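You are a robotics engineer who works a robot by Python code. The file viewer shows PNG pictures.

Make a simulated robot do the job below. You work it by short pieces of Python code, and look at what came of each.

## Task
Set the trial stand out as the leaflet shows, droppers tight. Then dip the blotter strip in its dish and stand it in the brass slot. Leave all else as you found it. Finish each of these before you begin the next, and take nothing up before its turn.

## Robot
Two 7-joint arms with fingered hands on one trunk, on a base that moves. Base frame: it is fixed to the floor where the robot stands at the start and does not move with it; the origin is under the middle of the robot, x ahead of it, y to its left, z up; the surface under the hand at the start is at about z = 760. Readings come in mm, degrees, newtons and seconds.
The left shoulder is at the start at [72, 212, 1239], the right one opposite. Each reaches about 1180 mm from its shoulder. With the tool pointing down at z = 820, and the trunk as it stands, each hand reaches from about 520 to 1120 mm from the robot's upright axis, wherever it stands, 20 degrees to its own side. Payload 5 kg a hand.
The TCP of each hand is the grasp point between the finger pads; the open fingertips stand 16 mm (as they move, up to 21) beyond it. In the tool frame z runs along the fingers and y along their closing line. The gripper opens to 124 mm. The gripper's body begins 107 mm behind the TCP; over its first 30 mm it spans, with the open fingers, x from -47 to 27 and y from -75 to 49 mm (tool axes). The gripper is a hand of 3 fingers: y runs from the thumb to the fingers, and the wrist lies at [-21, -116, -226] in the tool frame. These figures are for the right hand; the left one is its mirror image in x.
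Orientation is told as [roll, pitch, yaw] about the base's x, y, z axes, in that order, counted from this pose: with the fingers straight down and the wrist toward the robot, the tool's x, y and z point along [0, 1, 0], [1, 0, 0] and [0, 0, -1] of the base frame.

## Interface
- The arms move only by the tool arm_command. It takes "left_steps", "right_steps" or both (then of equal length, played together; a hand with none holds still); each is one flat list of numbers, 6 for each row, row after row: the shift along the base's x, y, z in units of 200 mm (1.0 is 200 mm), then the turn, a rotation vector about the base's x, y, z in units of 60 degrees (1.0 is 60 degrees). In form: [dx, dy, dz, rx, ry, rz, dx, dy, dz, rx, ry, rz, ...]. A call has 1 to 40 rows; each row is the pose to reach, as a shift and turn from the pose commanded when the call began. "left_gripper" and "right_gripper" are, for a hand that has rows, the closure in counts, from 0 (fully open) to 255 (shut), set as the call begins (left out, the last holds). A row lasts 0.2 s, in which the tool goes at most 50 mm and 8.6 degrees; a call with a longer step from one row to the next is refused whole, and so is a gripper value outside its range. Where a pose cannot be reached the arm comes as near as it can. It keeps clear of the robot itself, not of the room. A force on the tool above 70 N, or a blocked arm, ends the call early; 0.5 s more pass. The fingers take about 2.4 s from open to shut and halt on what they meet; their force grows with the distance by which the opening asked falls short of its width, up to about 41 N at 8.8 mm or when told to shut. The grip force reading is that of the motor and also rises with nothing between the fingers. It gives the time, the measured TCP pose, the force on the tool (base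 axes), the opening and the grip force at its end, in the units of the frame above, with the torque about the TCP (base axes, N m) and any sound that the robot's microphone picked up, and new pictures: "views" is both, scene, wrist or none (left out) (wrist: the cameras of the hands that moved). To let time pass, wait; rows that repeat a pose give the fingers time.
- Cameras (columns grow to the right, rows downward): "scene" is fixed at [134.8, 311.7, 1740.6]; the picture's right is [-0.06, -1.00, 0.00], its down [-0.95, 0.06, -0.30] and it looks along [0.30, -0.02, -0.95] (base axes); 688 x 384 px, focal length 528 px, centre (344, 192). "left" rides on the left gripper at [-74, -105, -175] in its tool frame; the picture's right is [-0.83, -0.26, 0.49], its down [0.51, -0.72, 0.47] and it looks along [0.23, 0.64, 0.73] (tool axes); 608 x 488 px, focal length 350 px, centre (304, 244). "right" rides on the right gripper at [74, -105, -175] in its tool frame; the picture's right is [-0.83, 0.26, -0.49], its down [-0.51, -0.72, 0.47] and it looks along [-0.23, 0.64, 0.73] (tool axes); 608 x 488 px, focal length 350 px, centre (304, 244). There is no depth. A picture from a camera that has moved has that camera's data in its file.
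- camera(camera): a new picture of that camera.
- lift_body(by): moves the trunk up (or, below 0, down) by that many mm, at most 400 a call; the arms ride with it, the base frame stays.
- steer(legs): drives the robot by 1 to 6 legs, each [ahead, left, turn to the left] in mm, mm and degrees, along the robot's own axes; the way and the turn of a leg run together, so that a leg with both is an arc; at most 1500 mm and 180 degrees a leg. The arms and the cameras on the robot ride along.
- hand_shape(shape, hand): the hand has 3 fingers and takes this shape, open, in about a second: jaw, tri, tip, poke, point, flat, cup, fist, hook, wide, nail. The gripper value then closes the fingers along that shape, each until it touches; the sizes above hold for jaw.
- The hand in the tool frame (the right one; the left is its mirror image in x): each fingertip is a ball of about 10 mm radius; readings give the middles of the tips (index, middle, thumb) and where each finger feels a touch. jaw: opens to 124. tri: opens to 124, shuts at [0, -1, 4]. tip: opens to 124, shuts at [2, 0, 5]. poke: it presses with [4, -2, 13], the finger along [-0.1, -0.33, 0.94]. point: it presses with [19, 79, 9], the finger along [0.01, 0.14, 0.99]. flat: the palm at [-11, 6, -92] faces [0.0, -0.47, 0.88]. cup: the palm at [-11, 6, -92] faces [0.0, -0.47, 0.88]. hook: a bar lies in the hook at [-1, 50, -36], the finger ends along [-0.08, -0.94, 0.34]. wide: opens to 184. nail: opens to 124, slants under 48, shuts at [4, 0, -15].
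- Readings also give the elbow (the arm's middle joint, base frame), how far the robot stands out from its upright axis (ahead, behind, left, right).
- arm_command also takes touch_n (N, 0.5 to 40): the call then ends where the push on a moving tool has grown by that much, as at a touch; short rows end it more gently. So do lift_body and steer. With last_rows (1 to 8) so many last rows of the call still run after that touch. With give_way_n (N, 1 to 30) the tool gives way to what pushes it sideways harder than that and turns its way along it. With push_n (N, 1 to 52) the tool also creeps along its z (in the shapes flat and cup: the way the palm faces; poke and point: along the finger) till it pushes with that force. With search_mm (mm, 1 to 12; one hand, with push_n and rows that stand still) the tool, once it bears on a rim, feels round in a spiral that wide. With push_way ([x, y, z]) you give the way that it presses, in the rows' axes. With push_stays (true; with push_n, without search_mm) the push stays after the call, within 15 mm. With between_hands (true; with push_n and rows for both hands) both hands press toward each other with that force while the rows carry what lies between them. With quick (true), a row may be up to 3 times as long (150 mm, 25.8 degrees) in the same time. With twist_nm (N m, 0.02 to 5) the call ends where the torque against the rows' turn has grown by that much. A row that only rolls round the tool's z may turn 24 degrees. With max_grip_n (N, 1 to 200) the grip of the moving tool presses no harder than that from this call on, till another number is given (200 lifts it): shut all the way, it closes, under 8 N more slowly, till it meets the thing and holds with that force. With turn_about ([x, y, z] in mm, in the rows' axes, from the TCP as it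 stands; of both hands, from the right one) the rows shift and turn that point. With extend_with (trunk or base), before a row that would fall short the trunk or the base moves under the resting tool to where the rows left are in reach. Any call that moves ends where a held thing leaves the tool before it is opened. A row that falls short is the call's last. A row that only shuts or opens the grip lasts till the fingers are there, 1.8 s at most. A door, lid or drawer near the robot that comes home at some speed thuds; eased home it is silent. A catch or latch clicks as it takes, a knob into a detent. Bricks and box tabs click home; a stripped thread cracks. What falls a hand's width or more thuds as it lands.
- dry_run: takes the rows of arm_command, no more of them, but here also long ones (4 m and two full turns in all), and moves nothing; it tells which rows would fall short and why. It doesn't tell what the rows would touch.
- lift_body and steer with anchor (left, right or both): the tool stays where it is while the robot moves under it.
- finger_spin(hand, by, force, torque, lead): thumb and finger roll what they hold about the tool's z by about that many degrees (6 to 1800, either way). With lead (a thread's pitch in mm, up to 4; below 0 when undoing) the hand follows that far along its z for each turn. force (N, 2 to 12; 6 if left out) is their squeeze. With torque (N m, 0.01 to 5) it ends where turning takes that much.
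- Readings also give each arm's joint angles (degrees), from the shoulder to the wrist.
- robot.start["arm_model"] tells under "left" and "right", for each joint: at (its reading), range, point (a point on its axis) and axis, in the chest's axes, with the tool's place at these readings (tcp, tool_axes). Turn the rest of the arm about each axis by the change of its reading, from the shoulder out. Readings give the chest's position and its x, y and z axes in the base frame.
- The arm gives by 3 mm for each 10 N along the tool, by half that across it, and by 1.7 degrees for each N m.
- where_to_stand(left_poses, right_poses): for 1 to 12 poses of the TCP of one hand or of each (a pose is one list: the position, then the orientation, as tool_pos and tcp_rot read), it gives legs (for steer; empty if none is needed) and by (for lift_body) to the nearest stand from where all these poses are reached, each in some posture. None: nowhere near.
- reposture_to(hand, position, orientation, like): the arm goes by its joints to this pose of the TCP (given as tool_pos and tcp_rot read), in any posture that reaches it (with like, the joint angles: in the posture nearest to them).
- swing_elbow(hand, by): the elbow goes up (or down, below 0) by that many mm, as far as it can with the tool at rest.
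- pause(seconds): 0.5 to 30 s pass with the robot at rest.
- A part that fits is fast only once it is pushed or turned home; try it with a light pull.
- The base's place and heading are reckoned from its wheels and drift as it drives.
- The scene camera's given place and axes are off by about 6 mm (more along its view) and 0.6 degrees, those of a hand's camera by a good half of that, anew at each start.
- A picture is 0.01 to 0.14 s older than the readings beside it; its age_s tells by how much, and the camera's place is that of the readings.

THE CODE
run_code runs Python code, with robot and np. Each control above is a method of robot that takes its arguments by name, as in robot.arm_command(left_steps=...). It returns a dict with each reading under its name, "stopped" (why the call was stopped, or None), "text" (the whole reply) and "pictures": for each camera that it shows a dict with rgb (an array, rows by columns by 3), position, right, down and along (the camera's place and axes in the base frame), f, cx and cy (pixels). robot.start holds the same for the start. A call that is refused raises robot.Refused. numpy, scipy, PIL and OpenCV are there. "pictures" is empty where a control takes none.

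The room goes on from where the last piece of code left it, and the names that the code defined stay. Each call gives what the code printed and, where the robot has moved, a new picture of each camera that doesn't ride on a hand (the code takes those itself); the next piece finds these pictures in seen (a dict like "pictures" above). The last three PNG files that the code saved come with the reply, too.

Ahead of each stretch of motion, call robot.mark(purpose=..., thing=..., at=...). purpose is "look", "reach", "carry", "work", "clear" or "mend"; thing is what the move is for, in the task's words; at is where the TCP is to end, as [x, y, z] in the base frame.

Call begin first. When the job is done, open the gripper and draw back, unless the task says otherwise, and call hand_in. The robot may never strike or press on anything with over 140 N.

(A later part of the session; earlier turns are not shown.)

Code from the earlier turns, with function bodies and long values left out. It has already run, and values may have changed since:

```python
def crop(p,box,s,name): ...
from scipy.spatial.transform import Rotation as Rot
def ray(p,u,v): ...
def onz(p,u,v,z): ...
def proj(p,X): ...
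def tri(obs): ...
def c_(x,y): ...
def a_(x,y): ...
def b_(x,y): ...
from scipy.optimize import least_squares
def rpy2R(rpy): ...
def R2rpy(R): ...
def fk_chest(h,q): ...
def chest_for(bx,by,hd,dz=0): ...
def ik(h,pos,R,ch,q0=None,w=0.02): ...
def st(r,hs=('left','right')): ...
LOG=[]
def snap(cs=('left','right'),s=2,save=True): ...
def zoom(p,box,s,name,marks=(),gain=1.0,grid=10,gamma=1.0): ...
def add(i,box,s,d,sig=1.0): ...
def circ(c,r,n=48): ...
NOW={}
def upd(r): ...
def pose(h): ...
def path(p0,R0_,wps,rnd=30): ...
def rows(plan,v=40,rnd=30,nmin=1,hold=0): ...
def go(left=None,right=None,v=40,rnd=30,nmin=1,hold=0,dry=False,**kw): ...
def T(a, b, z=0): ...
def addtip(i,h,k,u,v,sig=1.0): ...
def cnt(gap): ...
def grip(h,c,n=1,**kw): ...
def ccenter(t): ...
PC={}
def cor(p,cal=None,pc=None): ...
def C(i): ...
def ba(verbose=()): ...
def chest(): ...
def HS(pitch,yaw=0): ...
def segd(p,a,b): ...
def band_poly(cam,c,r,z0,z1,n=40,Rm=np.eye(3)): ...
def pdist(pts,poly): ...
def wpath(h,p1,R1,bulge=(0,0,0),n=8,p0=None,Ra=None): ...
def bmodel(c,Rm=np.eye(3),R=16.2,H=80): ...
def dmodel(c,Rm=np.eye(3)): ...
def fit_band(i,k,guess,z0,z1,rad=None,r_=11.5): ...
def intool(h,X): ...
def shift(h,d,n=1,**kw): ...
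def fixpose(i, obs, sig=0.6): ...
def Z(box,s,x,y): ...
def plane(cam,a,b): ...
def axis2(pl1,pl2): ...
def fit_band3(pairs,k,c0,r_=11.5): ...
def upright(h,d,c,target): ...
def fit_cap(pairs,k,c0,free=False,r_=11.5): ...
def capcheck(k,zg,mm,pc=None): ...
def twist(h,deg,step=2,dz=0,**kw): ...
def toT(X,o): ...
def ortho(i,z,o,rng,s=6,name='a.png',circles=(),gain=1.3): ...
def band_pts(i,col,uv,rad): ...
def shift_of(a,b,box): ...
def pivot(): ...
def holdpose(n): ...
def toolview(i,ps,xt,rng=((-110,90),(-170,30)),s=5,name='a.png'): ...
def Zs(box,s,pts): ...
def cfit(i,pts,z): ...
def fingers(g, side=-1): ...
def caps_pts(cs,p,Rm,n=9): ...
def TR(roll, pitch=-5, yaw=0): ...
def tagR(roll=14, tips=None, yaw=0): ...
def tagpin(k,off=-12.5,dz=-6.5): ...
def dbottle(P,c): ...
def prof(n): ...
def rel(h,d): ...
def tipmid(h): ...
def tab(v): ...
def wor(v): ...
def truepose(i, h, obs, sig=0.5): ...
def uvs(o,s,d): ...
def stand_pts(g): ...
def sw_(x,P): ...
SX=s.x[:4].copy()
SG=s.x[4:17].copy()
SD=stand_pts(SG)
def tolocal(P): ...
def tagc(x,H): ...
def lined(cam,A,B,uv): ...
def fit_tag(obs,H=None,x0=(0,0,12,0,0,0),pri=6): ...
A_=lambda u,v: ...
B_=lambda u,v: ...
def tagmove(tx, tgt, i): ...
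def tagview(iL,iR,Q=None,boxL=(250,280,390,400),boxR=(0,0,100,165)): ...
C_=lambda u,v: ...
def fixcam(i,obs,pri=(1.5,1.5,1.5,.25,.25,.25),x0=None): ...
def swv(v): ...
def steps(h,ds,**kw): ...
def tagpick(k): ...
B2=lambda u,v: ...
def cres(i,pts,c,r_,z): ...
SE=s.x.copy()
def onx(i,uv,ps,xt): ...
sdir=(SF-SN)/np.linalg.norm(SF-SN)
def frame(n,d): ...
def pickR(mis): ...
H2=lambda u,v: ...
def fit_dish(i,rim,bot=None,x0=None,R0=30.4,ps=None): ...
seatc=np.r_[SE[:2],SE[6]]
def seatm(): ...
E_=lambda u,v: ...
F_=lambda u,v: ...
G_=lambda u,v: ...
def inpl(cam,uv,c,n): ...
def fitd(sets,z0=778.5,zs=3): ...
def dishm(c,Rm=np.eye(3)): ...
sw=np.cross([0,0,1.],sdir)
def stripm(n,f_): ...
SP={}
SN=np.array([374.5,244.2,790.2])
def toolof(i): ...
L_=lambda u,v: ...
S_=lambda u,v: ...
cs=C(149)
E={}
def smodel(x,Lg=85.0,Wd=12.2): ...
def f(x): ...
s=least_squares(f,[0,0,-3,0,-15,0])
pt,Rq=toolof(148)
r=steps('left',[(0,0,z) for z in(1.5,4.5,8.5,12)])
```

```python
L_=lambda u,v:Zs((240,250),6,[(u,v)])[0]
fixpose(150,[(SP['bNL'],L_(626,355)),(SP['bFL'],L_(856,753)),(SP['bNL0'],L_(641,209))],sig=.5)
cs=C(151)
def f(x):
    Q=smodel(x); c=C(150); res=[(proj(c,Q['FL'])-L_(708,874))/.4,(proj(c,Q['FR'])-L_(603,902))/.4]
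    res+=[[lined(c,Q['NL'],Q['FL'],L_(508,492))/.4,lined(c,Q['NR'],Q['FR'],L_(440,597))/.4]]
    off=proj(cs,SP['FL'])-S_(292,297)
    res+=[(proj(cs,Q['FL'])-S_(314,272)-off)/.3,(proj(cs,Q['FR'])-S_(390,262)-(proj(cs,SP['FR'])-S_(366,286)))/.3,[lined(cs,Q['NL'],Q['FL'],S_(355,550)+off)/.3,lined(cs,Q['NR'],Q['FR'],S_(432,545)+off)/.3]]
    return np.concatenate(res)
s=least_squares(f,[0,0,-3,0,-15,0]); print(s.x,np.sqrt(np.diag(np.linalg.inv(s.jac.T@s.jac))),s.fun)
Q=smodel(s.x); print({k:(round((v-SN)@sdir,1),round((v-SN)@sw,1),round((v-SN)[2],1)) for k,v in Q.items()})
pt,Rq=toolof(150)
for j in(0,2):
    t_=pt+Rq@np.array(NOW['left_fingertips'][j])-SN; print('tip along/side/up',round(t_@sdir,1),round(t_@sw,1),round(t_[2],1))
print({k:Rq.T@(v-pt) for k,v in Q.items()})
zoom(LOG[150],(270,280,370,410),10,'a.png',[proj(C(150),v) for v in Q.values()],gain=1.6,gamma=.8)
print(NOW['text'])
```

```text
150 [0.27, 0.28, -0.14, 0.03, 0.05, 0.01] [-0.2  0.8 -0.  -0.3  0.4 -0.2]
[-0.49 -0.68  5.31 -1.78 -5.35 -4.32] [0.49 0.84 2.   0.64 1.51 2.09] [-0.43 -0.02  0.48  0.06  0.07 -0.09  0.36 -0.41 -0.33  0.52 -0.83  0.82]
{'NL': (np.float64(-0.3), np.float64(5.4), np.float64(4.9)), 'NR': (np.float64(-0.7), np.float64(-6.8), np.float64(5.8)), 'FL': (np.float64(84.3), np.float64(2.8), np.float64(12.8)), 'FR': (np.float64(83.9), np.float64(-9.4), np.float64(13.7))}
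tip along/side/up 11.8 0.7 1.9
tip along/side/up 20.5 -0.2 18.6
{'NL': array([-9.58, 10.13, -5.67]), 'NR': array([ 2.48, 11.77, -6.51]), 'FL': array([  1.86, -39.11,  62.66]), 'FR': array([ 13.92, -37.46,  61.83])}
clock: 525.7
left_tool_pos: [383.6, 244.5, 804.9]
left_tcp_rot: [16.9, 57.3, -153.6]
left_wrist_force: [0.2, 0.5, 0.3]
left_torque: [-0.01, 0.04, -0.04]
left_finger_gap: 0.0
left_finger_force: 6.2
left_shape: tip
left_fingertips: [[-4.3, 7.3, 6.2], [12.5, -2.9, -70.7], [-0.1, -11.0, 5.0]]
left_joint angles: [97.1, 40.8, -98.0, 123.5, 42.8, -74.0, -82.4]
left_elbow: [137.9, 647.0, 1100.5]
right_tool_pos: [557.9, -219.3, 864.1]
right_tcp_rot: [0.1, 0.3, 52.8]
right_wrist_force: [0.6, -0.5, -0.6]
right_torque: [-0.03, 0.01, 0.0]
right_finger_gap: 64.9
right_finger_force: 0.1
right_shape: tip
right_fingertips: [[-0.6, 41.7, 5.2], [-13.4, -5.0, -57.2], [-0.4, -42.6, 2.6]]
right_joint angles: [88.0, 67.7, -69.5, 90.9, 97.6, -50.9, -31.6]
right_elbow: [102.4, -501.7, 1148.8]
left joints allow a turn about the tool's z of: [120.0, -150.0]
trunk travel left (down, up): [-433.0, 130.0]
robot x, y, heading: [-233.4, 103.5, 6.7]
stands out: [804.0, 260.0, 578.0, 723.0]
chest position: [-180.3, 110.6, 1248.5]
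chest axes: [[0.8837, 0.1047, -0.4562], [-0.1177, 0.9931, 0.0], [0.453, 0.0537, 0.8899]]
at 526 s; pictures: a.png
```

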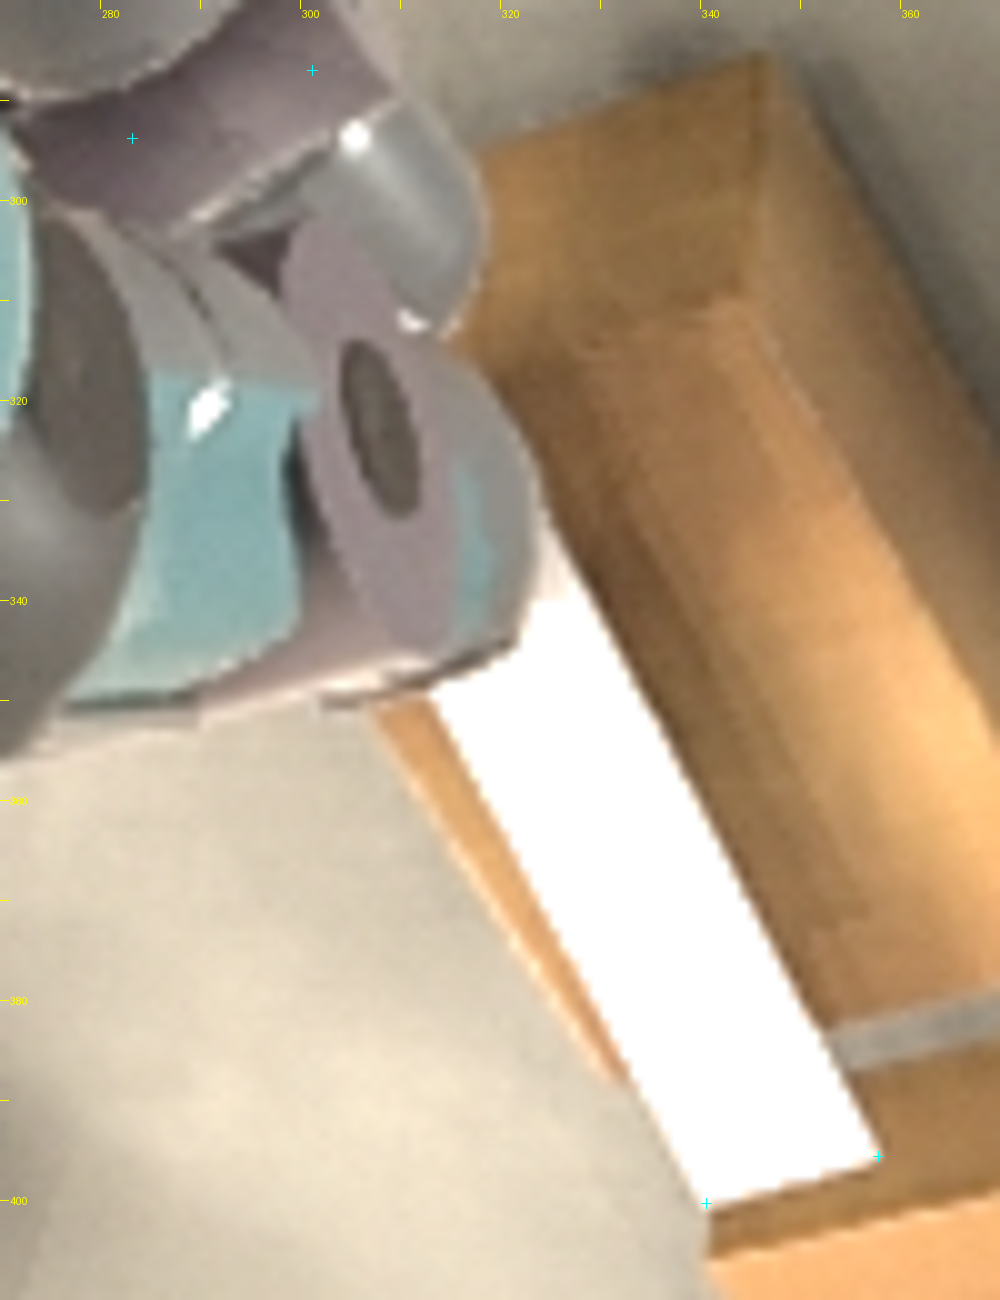

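```python
r=robot.pause(seconds=2); upd(r); print(r['left_fingertips'],r.get('left_touch'),r['left_finger_force'])
snap(['left'],save=False); i=len(LOG)-1; PC[i]=PC[150]
pt,Rq=toolof(i)
mk=[]
for zt in(-10,5):
    for xt in(-8,4): mk.append(pt+Rq@np.array([xt,-1.9+0.17*(xt+2)-0.07*(zt-5.6),zt]))
zoom(LOG[i],(270,280,370,410),10,'a.png',[proj(C(i),v) for v in list(Q.values())+mk],gain=1.2)
print(np.round([proj(C(i),v) for v in mk],1))
print(shift_of(LOG[150]['rgb'],LOG[i]['rgb'],(335,385,362,404)))
```

```text
[[-4.3, 7.3, 6.2], [12.5, -2.9, -70.7], [-0.1, -11.0, 5.0]] None 5.7
left idx 152
[[300.6 302.4]
 [282.4 309.2]
 [313.6 312.7]
 [296.  319. ]]
(np.float64(0.0), np.float64(0.0), 1.0)
at 531 s; pictures: scene, a.png
```

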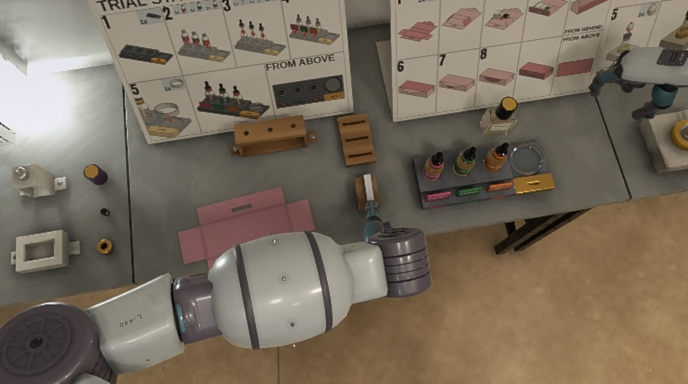

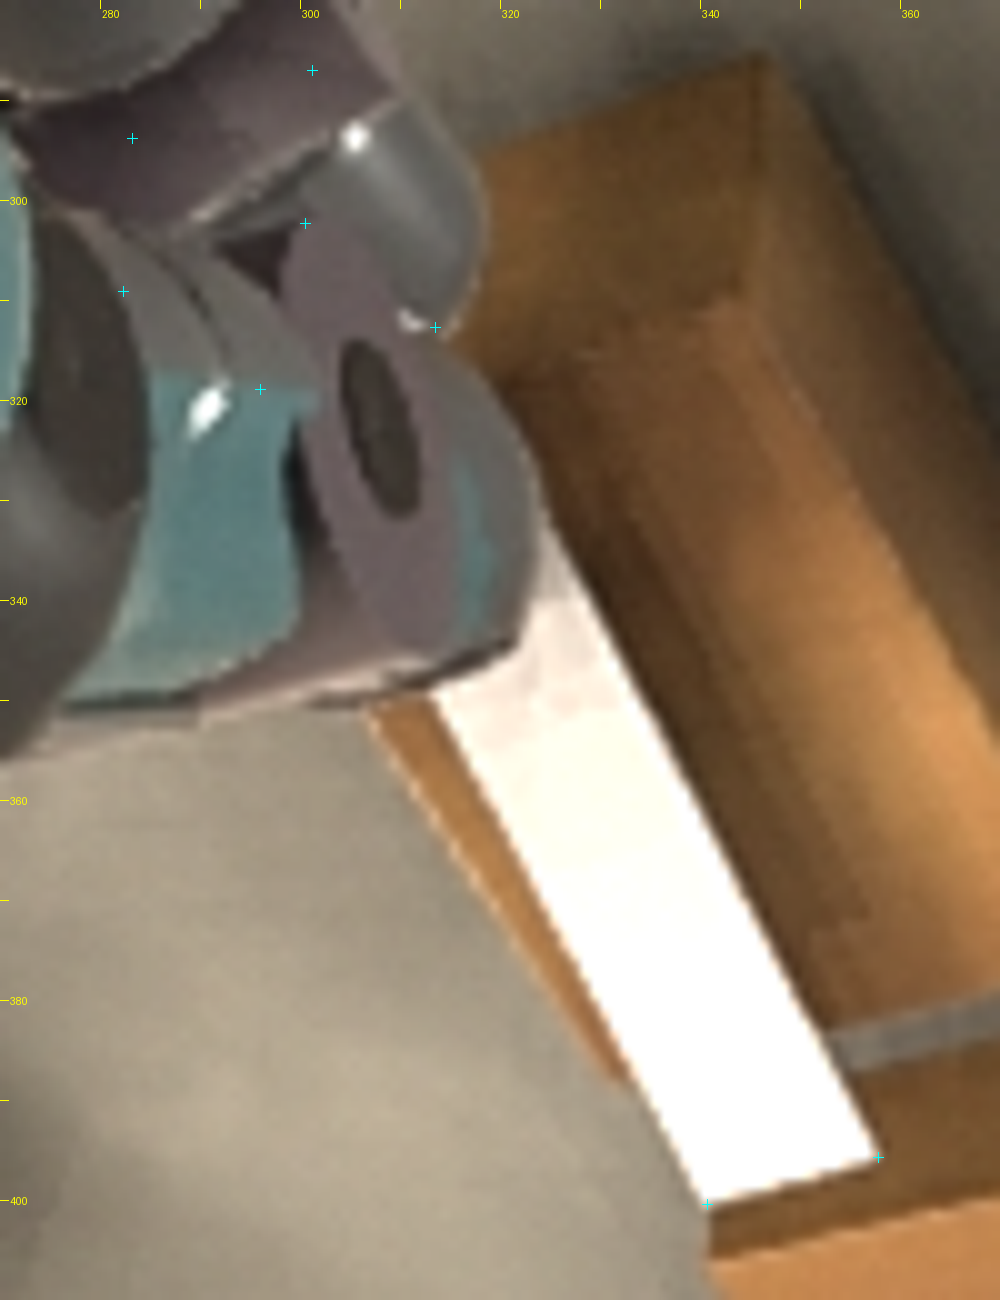

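```python
pt,Rq=toolof(150); QT={k:Rq.T@(v-pt) for k,v in Q.items()}
def stripR(QT,yaw=0):
    d=(QT['FL']+QT['FR']-QT['NL']-QT['NR']); d/=np.linalg.norm(d); w=QT['FL']-QT['FR']; w-=d*(w@d); w/=np.linalg.norm(w)
    A=np.c_[w,d,np.cross(w,d)]; wW=Rot.from_euler('z',yaw,degrees=True).apply(swv([0,-1,0])); dW=np.array([0,0,-1.]); B=np.c_[wW,dW,np.cross(wW,dW)]
    return B@A.T
RS_=stripR(QT); TIP=(QT['FL']+QT['FR'])/2; print(R2rpy(RS_),RS_@TIP)
pl,Rl=pose('left'); rv=Rot.from_matrix(RS_@Rl.T).as_rotvec(); ang=np.linalg.norm(rv); ax=rv/ang; print(np.degrees(ang),ax)
if ax[2]<0: ax=-ax; ang=2*np.pi-ang
print(np.degrees(ang),ax)
pD=np.r_[SE[:2],803]-RS_@TIP
pts=np.array([pl,[384,243,850],[386,225,886],[392,150,897],[400,40,897],[425,-50,893],pD]); us=[0,0.06,0.36,0.68,0.9,0.97,1]
q=np.array(NOW['left_joint angles'])
for p_,u in zip(pts,us):
    R_=Rot.from_rotvec(ax*ang*u).as_matrix()@Rl
    q,e,el,wr=ik('left',p_,R_,chest(),q); print(np.round(p_),np.round(q),round(e,1),np.round(el),np.round(wr),'tip',np.round(p_+R_@TIP))
for tgt in(np.r_[SE[:2],770],sw_(SX,np.array([SG[6],SG[7],5])),sw_(SX,np.array([SG[6],SG[7],-15]))):
    q,e,el,wr=ik('left',tgt-RS_@TIP,RS_,chest(),q); print(np.round(tgt-RS_@TIP),np.round(q),round(e,1),np.round(el),np.round(wr))
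```

```text
[ -9.51 -35.39  15.55] [  5.59  -1.03 -73.28]
177.65035765524377 [-0.74 -0.04  0.67]
177.65035765524377 [-0.74 -0.04  0.67]
[384. 244. 805.] [ 97.  41. -98. 124.  43. -74. -82.] 0.0 [ 137.  649. 1103.] [ 253.  229. 1022.] tip [457. 252. 806.]
[384. 243. 850.] [ 98.  43. -93. 127.  46. -73. -75.] 0.0 [ 126.  664. 1114.] [ 252.  241. 1068.] tip [456. 260. 850.]
[386. 225. 886.] [ 81.  48. -74. 131.  33. -62. -32.] 0.0 [  59.  686. 1045.] [ 228.  277. 1079.] tip [435. 275. 864.]
[392. 150. 897.] [ 55.  31. -55. 132.  -4. -68.  13.] 0.0 [  2. 572. 876.] [ 188.  204. 1039.] tip [410. 193. 840.]
[400.  40. 897.] [ 45.   8. -55. 123. -35. -77.  41.] 0.0 [-29. 383. 791.] [ 174.   58. 1013.] tip [406.  54. 825.]
[425. -50. 893.] [ 45.  -4. -57. 111. -46. -78.  54.] 0.0 [-17. 278. 793.] [ 197.  -47. 1005.] tip [430. -46. 820.]
[479. -66. 876.] [ 47.  -8. -54. 101. -47. -75.  61.] 0.0 [  5. 252. 806.] [250. -69. 988.] tip [485. -67. 803.]
[479. -66. 843.] [ 46.  -7. -55.  99. -48. -73.  64.] 0.0 [ -5. 259. 800.] [250. -69. 955.]
[428. -71. 858.] [ 43.  -6. -58. 105. -50. -77.  62.] 0.0 [-32. 259. 790.] [199. -74. 969.]
[428. -71. 838.] [ 42.  -6. -58. 104. -51. -75.  64.] 0.0 [-38. 264. 787.] [199. -74. 949.]
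at 531 s; pictures: none, as the robot has not moved
```

```python
Lw=[(p_,Rot.from_rotvec(ax*ang*u).as_matrix()@Rl) for p_,u in zip(pts[1:],us[1:])]
a=rows({'left':Lw},34,45,1,0); print(len(a['left_steps'])//6)
dr=robot.dry_run(**a)['text']; print(dr)
if 'every row is in reach' in dr:
    r=go(left=Lw,v=34,rnd=45); print(NOW['left_fingertips'],NOW['left_elbow'])
    snap()
```

```text
34
every row is in reach
left fingertips at the last pose, as now bent (base frame): [[489.0, -68.0, 876.0], [433.0, -54.0, 930.0], [474.0, -68.0, 865.0]]
t 540.2 stopped None
left [479.1, -68.2, 873.9] [-9.4, -35.3, 15.4] F [0.6, 0.1, 0.5] T [0.0, 0.0, 0.0] gap 0.0 gf 6.4 q [58.5, -1.4, -65.0, 101.0, -38.2, -84.1, 71.2]
[[-4.3, 7.3, 6.2], [12.5, -2.9, -70.7], [-1.6, -10.8, 5.5]] [76.9, 310.5, 838.4]
left idx 153
right idx 154
at 541 s; pictures: scene, left.png, right.png
```

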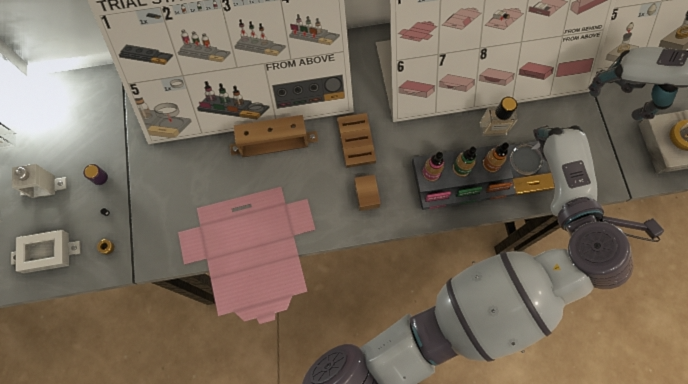

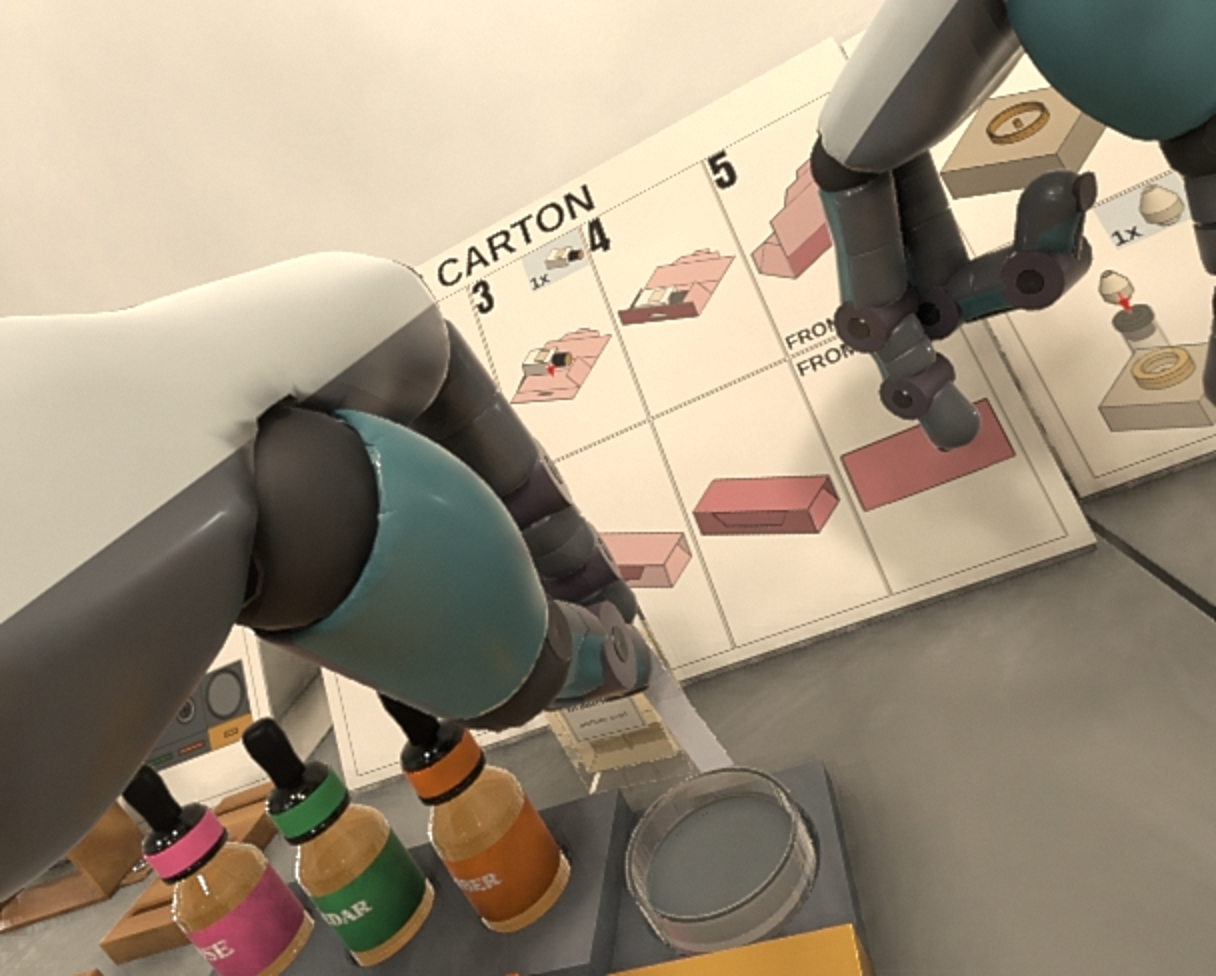

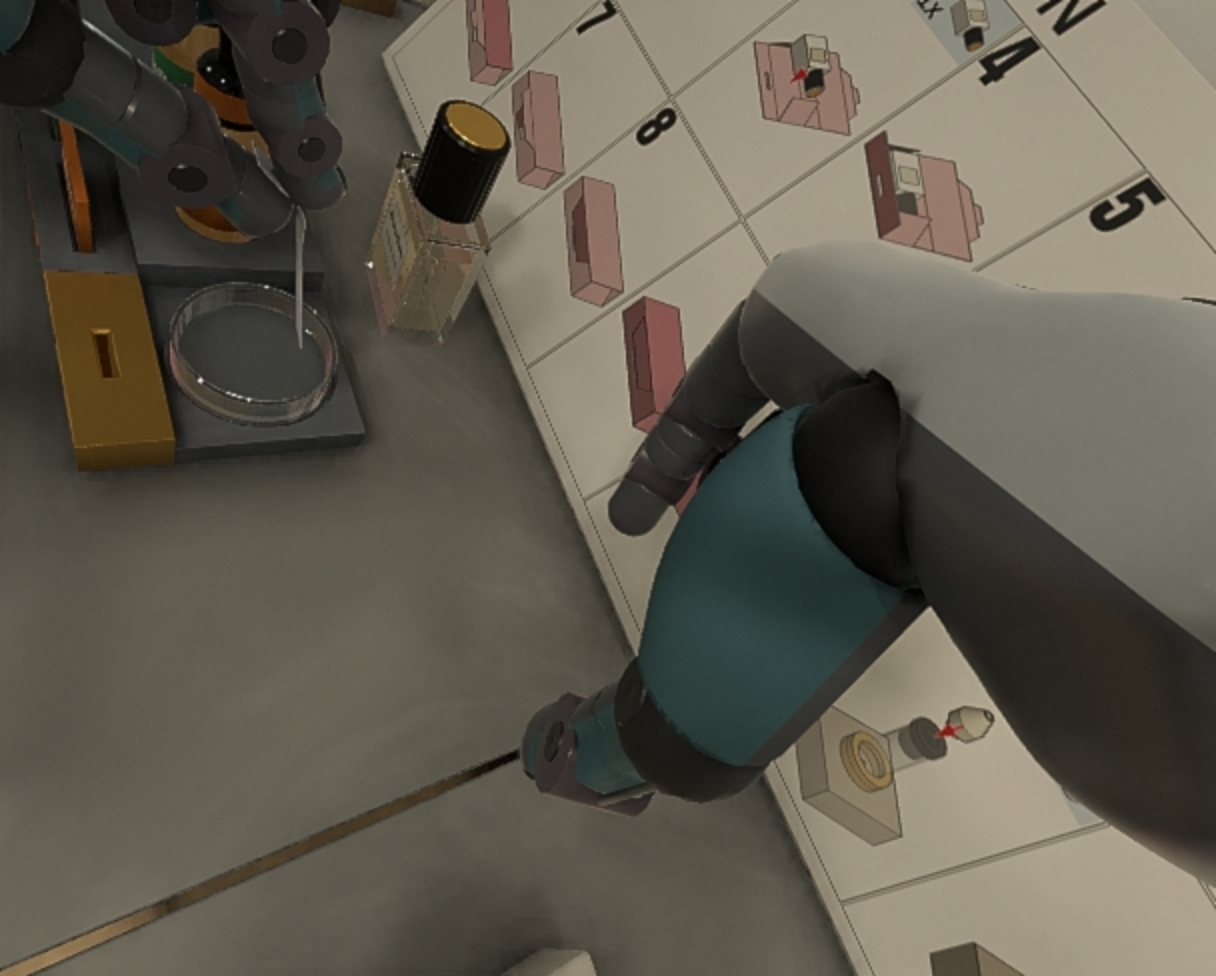

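```python
zoom(LOG[154],(100,55,190,190),9,'a.png',gain=2.4,gamma=.9)
zoom(LOG[153],(290,290,430,488),6,'b.png',gain=1.2)
zoom(LOG[154],(10,100,200,245),6,'c.png',[proj(C(154),sw_(SX,v)) for v in SD.values()],gain=2.2)
```

```text
at 541 s; pictures: a.png, b.png, c.png
```

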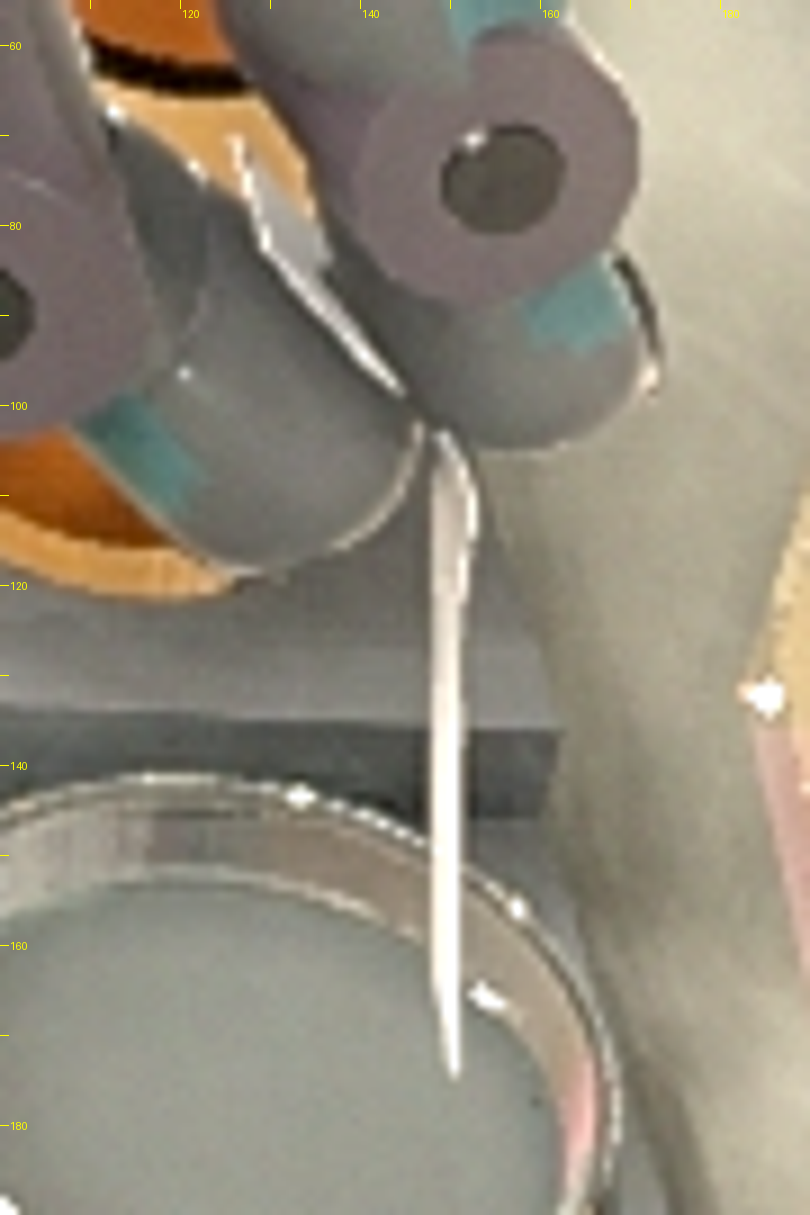

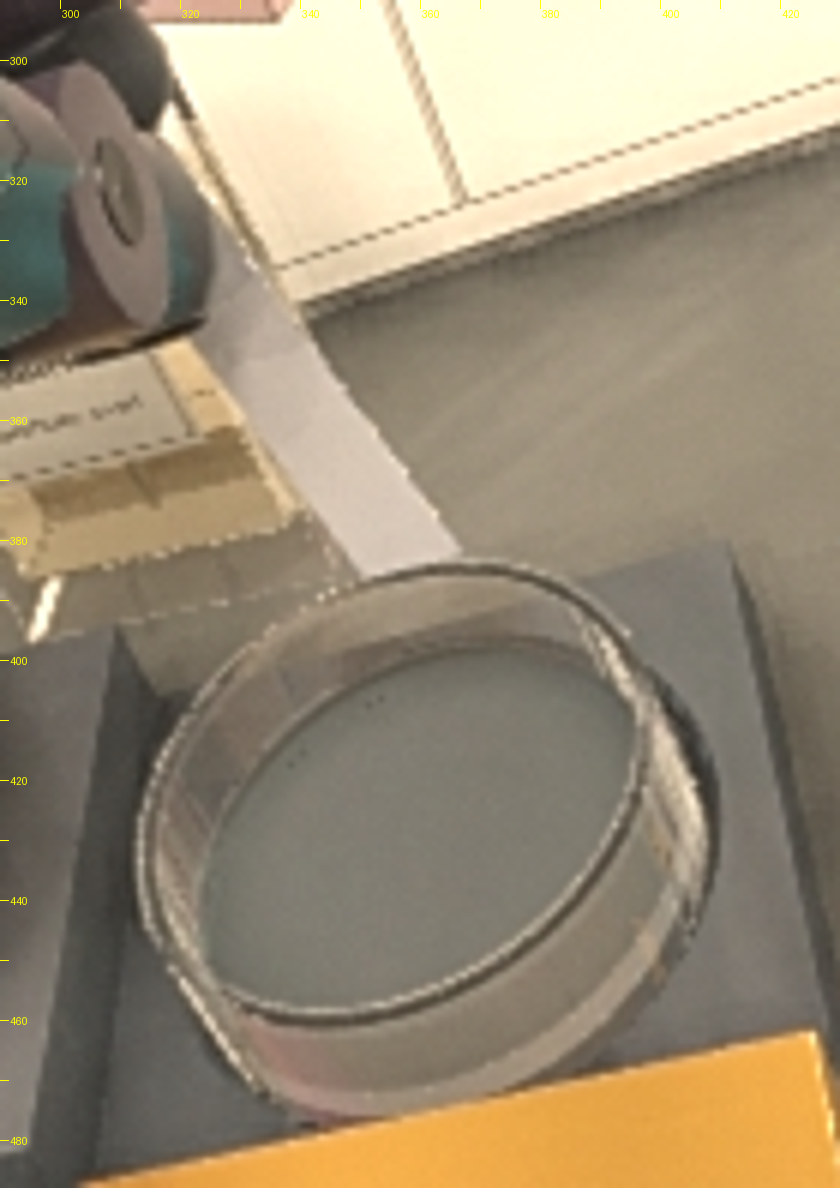

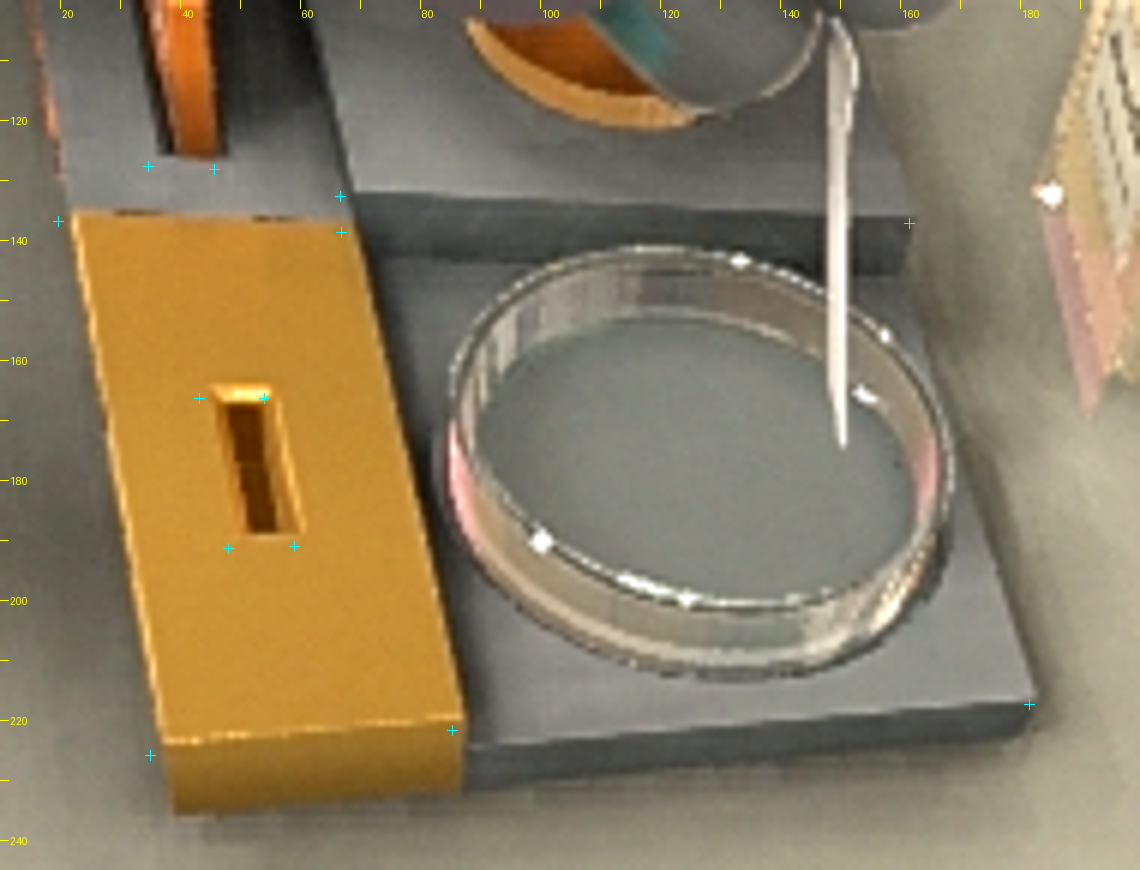

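```python
K_=lambda u,v:Zs((10,100),6,[(u,v)])[0]; M_=lambda u,v:Zs((290,290),6,[(u,v)])[0]; N_=lambda u,v:Zs((100,55),9,[(u,v)])[0]
fixcam(154,dict(bFL=K_(71,211),bBL=K_(354,222),bFR=K_(163,743),bBR=K_(466,716),qFL=K_(210,385),qBL=K_(274,386),qBR=K_(307,534),qFR=K_(242,535),uBR=K_(914,215),uFR=K_(352,190),pBR=K_(1038,697),s3FR=K_(160,153),s3BR=K_(229,156)))
fixcam(153,dict(bBR=M_(818,1030),pBR=M_(728,540),uBR=M_(120,625)))
print(PC[153])
def tri2(a,b):
    t_=tri([a,b]); print(tolocal(t_[0]),t_[1]); return t_[0]
eR=tri2((C(153),*M_(463,553)),(C(154),*N_(455,1078))); eL=tri2((C(153),*M_(363,582)),(C(154),*N_(436,985)))
def edge_dir(e,la,lb):
    ns=[]
    for c,uv in(la,lb):
        d=c['right']*(uv[0]-c['cx'])/c['f']+c['down']*(uv[1]-c['cy'])/c['f']+c['along']; ns.append(np.cross(d,e-c['position']))
    v=np.cross(*ns); v/=np.linalg.norm(v); return v*np.sign(v[2])
up=edge_dir(eR,(C(153),M_(250,265)),(C(154),N_(465,640))); print('up dir (stand frame)',Rot.from_euler('z',-SX[2],degrees=True).apply(up))
up2=edge_dir(eL,(C(153),M_(195,345)),(C(154),N_(433,560))); print(Rot.from_euler('z',-SX[2],degrees=True).apply(up2))
pt,Rq=toolof(153); print(pt,R2rpy(Rq),tolocal(pt),'seat',tolocal(seatc))
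ps=(pt,Rq)
for n,uv in(('topR',N_(265,245)),('pinchR',N_(405,395)),('kinkR',N_(474,500))): print(n,onx(154,uv,ps,-8.5))
print('endR',Rq.T@(eR-pt),'endL',Rq.T@(eL-pt))
```

```text
154 [-1.2  -1.17 -0.36 -0.08 -0.08  0.06] [ 0.  -0.3 -0.2 -0.1 -0.  -0.3 -0.4  0.3  0.3  0.2  0.3  0.1 -0.2  0.  -0.2  0.2  0.7 -0.   0.1 -0.8 -0.  -0.4  0.2  0.3 -0.4  0.5]
153 [-0.82 -0.51  0.92  0.1  -0.25 -0.12] [ 0.2  0.8 -0.4 -0.4  0.1 -0.5]
[-0.82 -0.51  0.92  0.1  -0.25 -0.12]
[  62.08 -147.39   22.89] [0.4, 0.4]
[  63.76 -135.05   20.98] [1.1, 1.1]
up dir (stand frame) [-0.12  0.11  0.99]
[-0.14  0.07  0.99]
[480.43 -67.64 875.15] [ -9.2  -35.53  15.28] [  47.87 -132.48   95.55] seat [  52.15 -131.94  -11.05]
topR [-8.5  -3.88 -9.94]
pinchR [-8.5  -2.08  4.35]
kinkR [-8.5  -2.39 14.43]
endR [ -6.24 -32.75  67.76] endL [  6.1  -30.91  69.47]
at 541 s; pictures: none, as the robot has not moved
```

```python
lq153=np.array([M_(*v) for v in[(203,900),(238,812),(300,738),(380,680),(480,650),(560,660),(620,700)]])
lq154=np.array([K_(*v) for v in[(490,398),(540,352),(620,324),(700,319),(780,337),(860,385),(905,440)]])
rm153=np.array([M_(*v) for v in[(143,850),(175,745),(250,650),(360,588),(460,567),(560,588),(645,760),(610,860),(520,955),(420,1008),(330,1019),(230,995)]])
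rm154=np.array([K_(*v) for v in[(455,390),(490,315),(570,265),(660,247),(790,278),(915,370),(948,460),(925,545),(850,595),(740,607),(600,572),(490,490)]])
lq143=np.array([F_(*v) for v in[(556,505),(600,585),(690,665),(790,715),(890,740)]])
def f(x):
    c=x[:2]; return np.r_[cres(153,lq153,c,x[2],x[3]),cres(154,lq154,c,x[2],x[3]),cres(143,lq143,c,x[2],x[3])/2,cres(153,rm153,c,x[4],x[5]),cres(154,rm154,c,x[4],x[5])]
s=least_squares(f,np.r_[SE[:2],28.5,773,30,785],loss='soft_l1',f_scale=.4); print(s.x,np.std(s.fun))
for z in(771,773,775): print(z,cfit(153,lq153,z),cfit(154,lq154,z))
print(cfit(153,rm153,785.3),cfit(154,rm154,785.3))
```

```text
[484.6  -65.88  27.56 774.9   30.03 786.11] 0.4582833203530796
771 (array([487.3, -64.1,  28.7]), 0.44) (array([486. , -63.9,  28.7]), 0.34)
773 (array([485.5, -65.1,  28.4]), 0.43) (array([485.6, -65.4,  28.5]), 0.34)
775 (array([483.6, -66.1,  28.1]), 0.43) (array([485.2, -66.9,  28.3]), 0.34)
(array([485.4, -65. ,  30.2]), 0.32) (array([484.6, -65.5,  30.1]), 0.34)
at 541 s; pictures: none, as the robot has not moved
```

```python
def stripmove(eL,eR,up,tgt,i):
    pt,Rq=toolof(i); p,Rm=pose('left')
    w=eL-eR; w-=up*(w@up); w/=np.linalg.norm(w); A=np.c_[np.cross(w,up),w,up]; B=np.c_[swv([1,0,0]),swv([0,1,0]),[0,0,1]]
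    Rc=B@A.T; print('turn',np.degrees(Rot.from_matrix(Rc).as_rotvec()))
    e=(eL+eR)/2; return p+(tgt+Rc@(pt-e)-pt),Rc@Rm
u_=(up+up2)/2; u_/=np.linalg.norm(u_)
eL2=eL+swv([-0.9,0,0])
p1_,R1_=stripmove(eL2,eR,u_,np.array([484.8,-65.8,771.8]),153); print(p1_,R2rpy(R1_))
robot.mark(purpose='work',thing='blotter strip',at=[float(v) for v in p1_])
r=go(left=[(p1_+[0,0,19],R1_),(p1_,R1_)],v=9,rnd=8)
snap(save=False); iL,iR=len(LOG)-2,len(LOG)-1; PC[iR]=PC[154]
zoom(LOG[iR],(70,90,190,225),8,'a.png',gain=2.4,gamma=.9)
zoom(LOG[iL],(280,290,430,488),6,'b.png',[proj(C(iL),sw_(SX,v)) for v in SD.values()],gain=1.2)
```

```text
turn [4.11 8.   2.74]
[478.25 -65.05 845.9 ] [ -2.31 -28.62  14.38]
t 544.0 stopped None
left [479.0, -62.8, 849.1] [-2.4, -28.6, 14.5] F [0.0, -0.3, -0.6] T [-0.04, -0.02, -0.01] gap 0.0 gf 5.5 q [66.9, -0.8, -71.6, 97.6, -26.6, -94.5, 74.3]
left idx 155
right idx 156
at 544 s; pictures: scene, a.png, b.png
```

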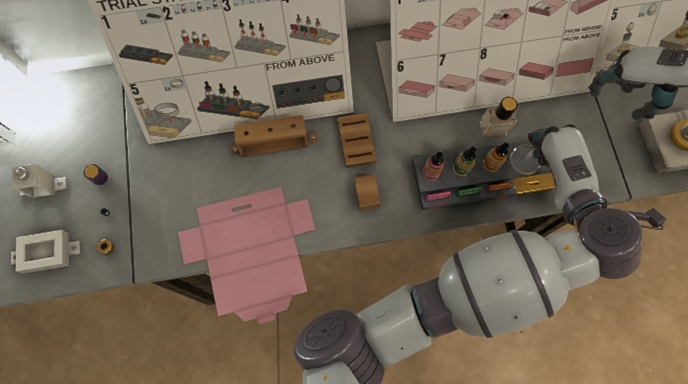

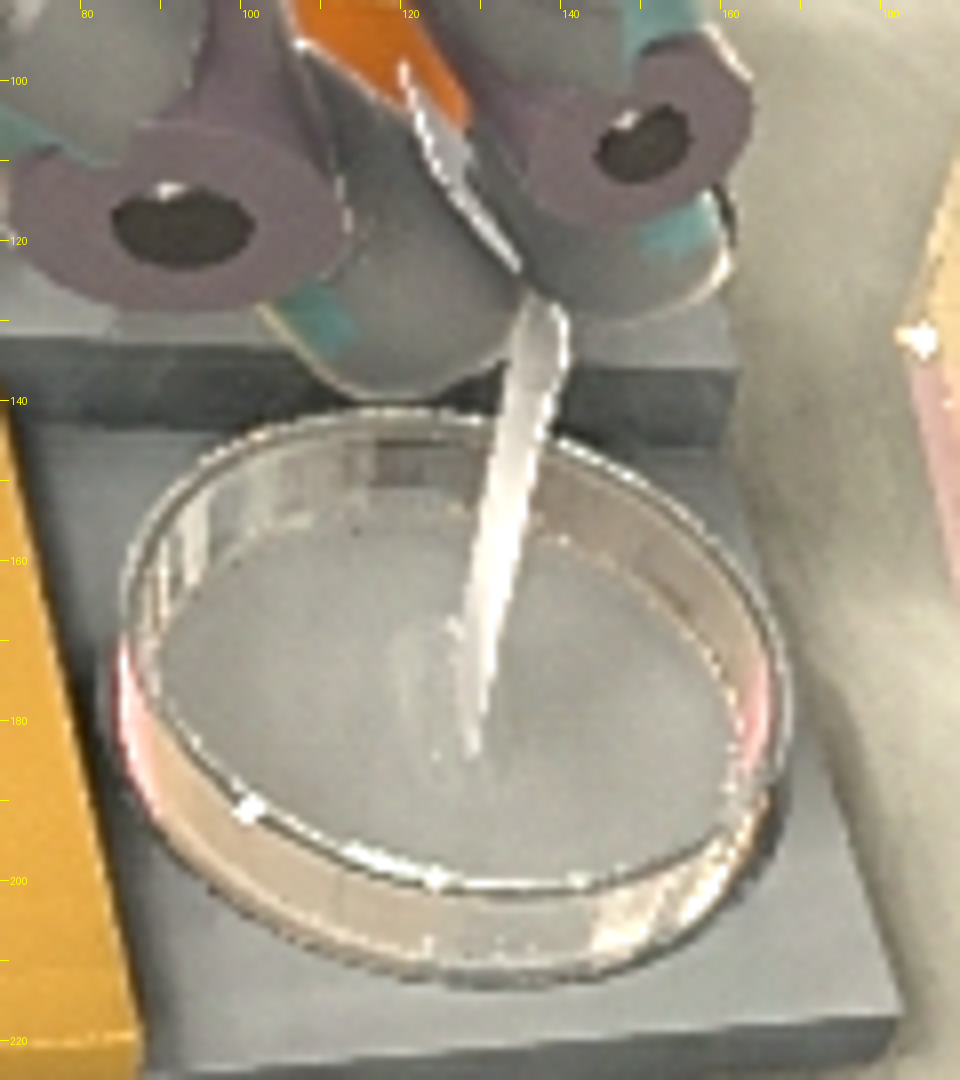

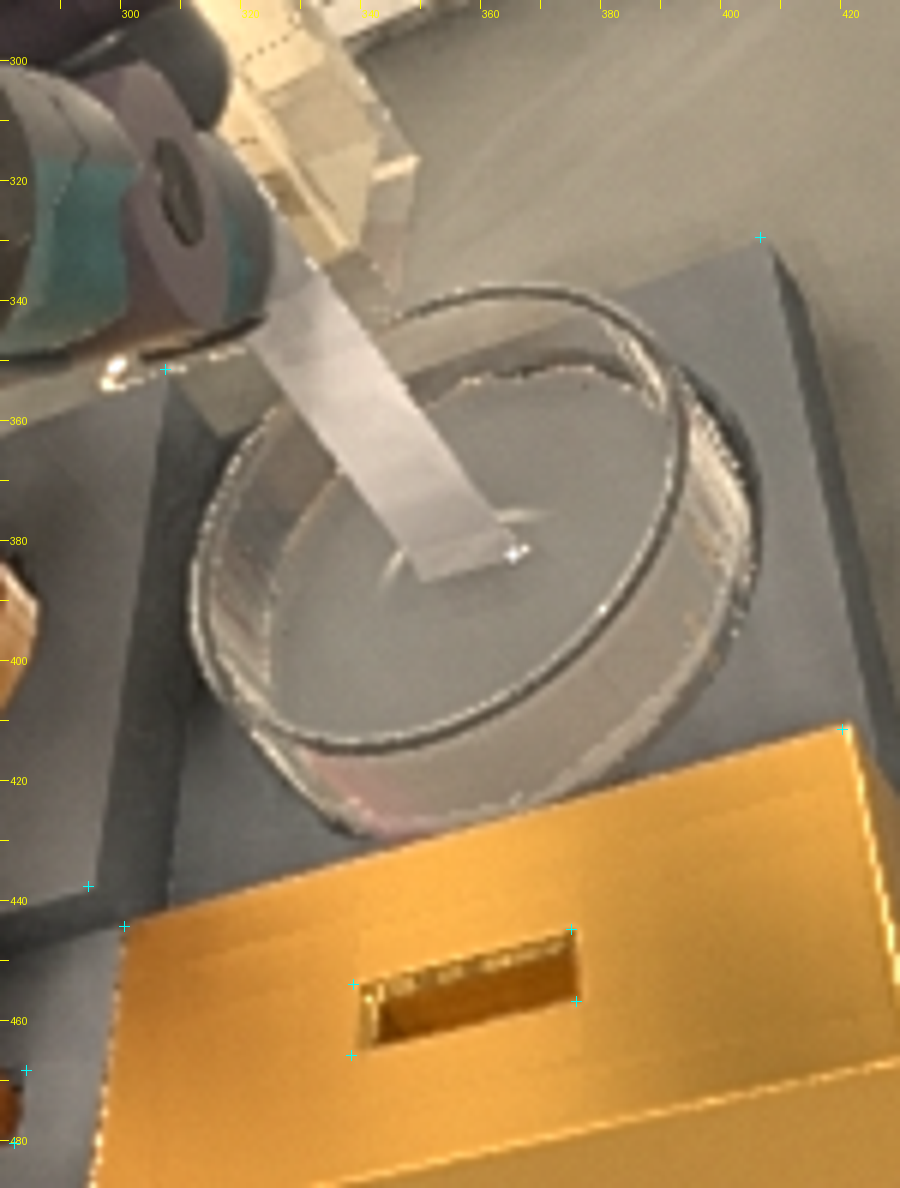

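```python
M_=lambda u,v:Zs((280,290),6,[(u,v)])[0]; N_=lambda u,v:Zs((70,90),8,[(u,v)])[0]
fixcam(155,dict(bBR=M_(852,721),pBR=M_(770,240),uBR=M_(170,368),bBL=M_(124,923),uFR=M_(94,888),qBL=M_(358,983),qBR=M_(576,928),qFR=M_(582,999),qFL=M_(356,1052)))
eR=tri2((C(155),*M_(524,552)),(C(156),*N_(474,757))); print(eR)
pt,Rq=toolof(155); print(pt,R2rpy(Rq),'endR in tool',Rq.T@(eR-pt))
for uv in(M_(424,583),): print(onz(C(155),*uv,eR[2]))
up=edge_dir(eR,(C(155),M_(330,280)),(C(156),N_(555,420))); print(Rot.from_euler('z',-SX[2],degrees=True).apply(up))
```

```text
155 [-0.1   0.88 -0.35  0.   -0.31 -0.  ] [-0.4  1.  -0.5 -0.5  0.1 -0.   0.7  0.2 -0.2 -0.6  0.  -0.1  0.3 -0.2  0.1  0.1 -0.   0.3]
[  51.91 -136.7    -5.3 ] [0.0, 0.0]
[484.9  -71.41 774.31]
[478.84 -63.64 848.42] [ -2.33 -29.08  14.65] endR in tool [ -6.33 -32.62  66.97]
[483.74 -58.84 774.31]
[0.03 0.01 1.  ]
at 544 s; pictures: none, as the robot has not moved
```

```python
r=steps('left',[(0,0,-1.5),(0,0,-3.2),(0,0,-4.2)]+[(0,0,-4.2)]*7)
snap(save=False); iL,iR=len(LOG)-2,len(LOG)-1; PC[iR]=PC[154]; PC[iL]=PC[155]
zoom(LOG[iR],(70,90,190,225),8,'a.png',gain=2.4,gamma=.9)
zoom(LOG[iL],(280,290,430,488),6,'b.png',[proj(C(iL),sw_(SX,v)) for v in SD.values()],gain=1.2)
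```

```text
t 548.8 stopped None
left [477.3, -63.3, 843.0] [-2.4, -28.6, 14.5] F [0.0, -0.5, 1.3] T [0.0, 0.01, -0.02] gap 0.0 gf 5.8 q [66.6, -0.7, -71.7, 97.2, -26.8, -94.1, 74.6]
[[-4.3, 7.3, 6.2], [12.5, -2.9, -70.7], [-1.6, -10.8, 5.5]] None []
left idx 157
right idx 158
at 549 s; pictures: scene, a.png, b.png
```

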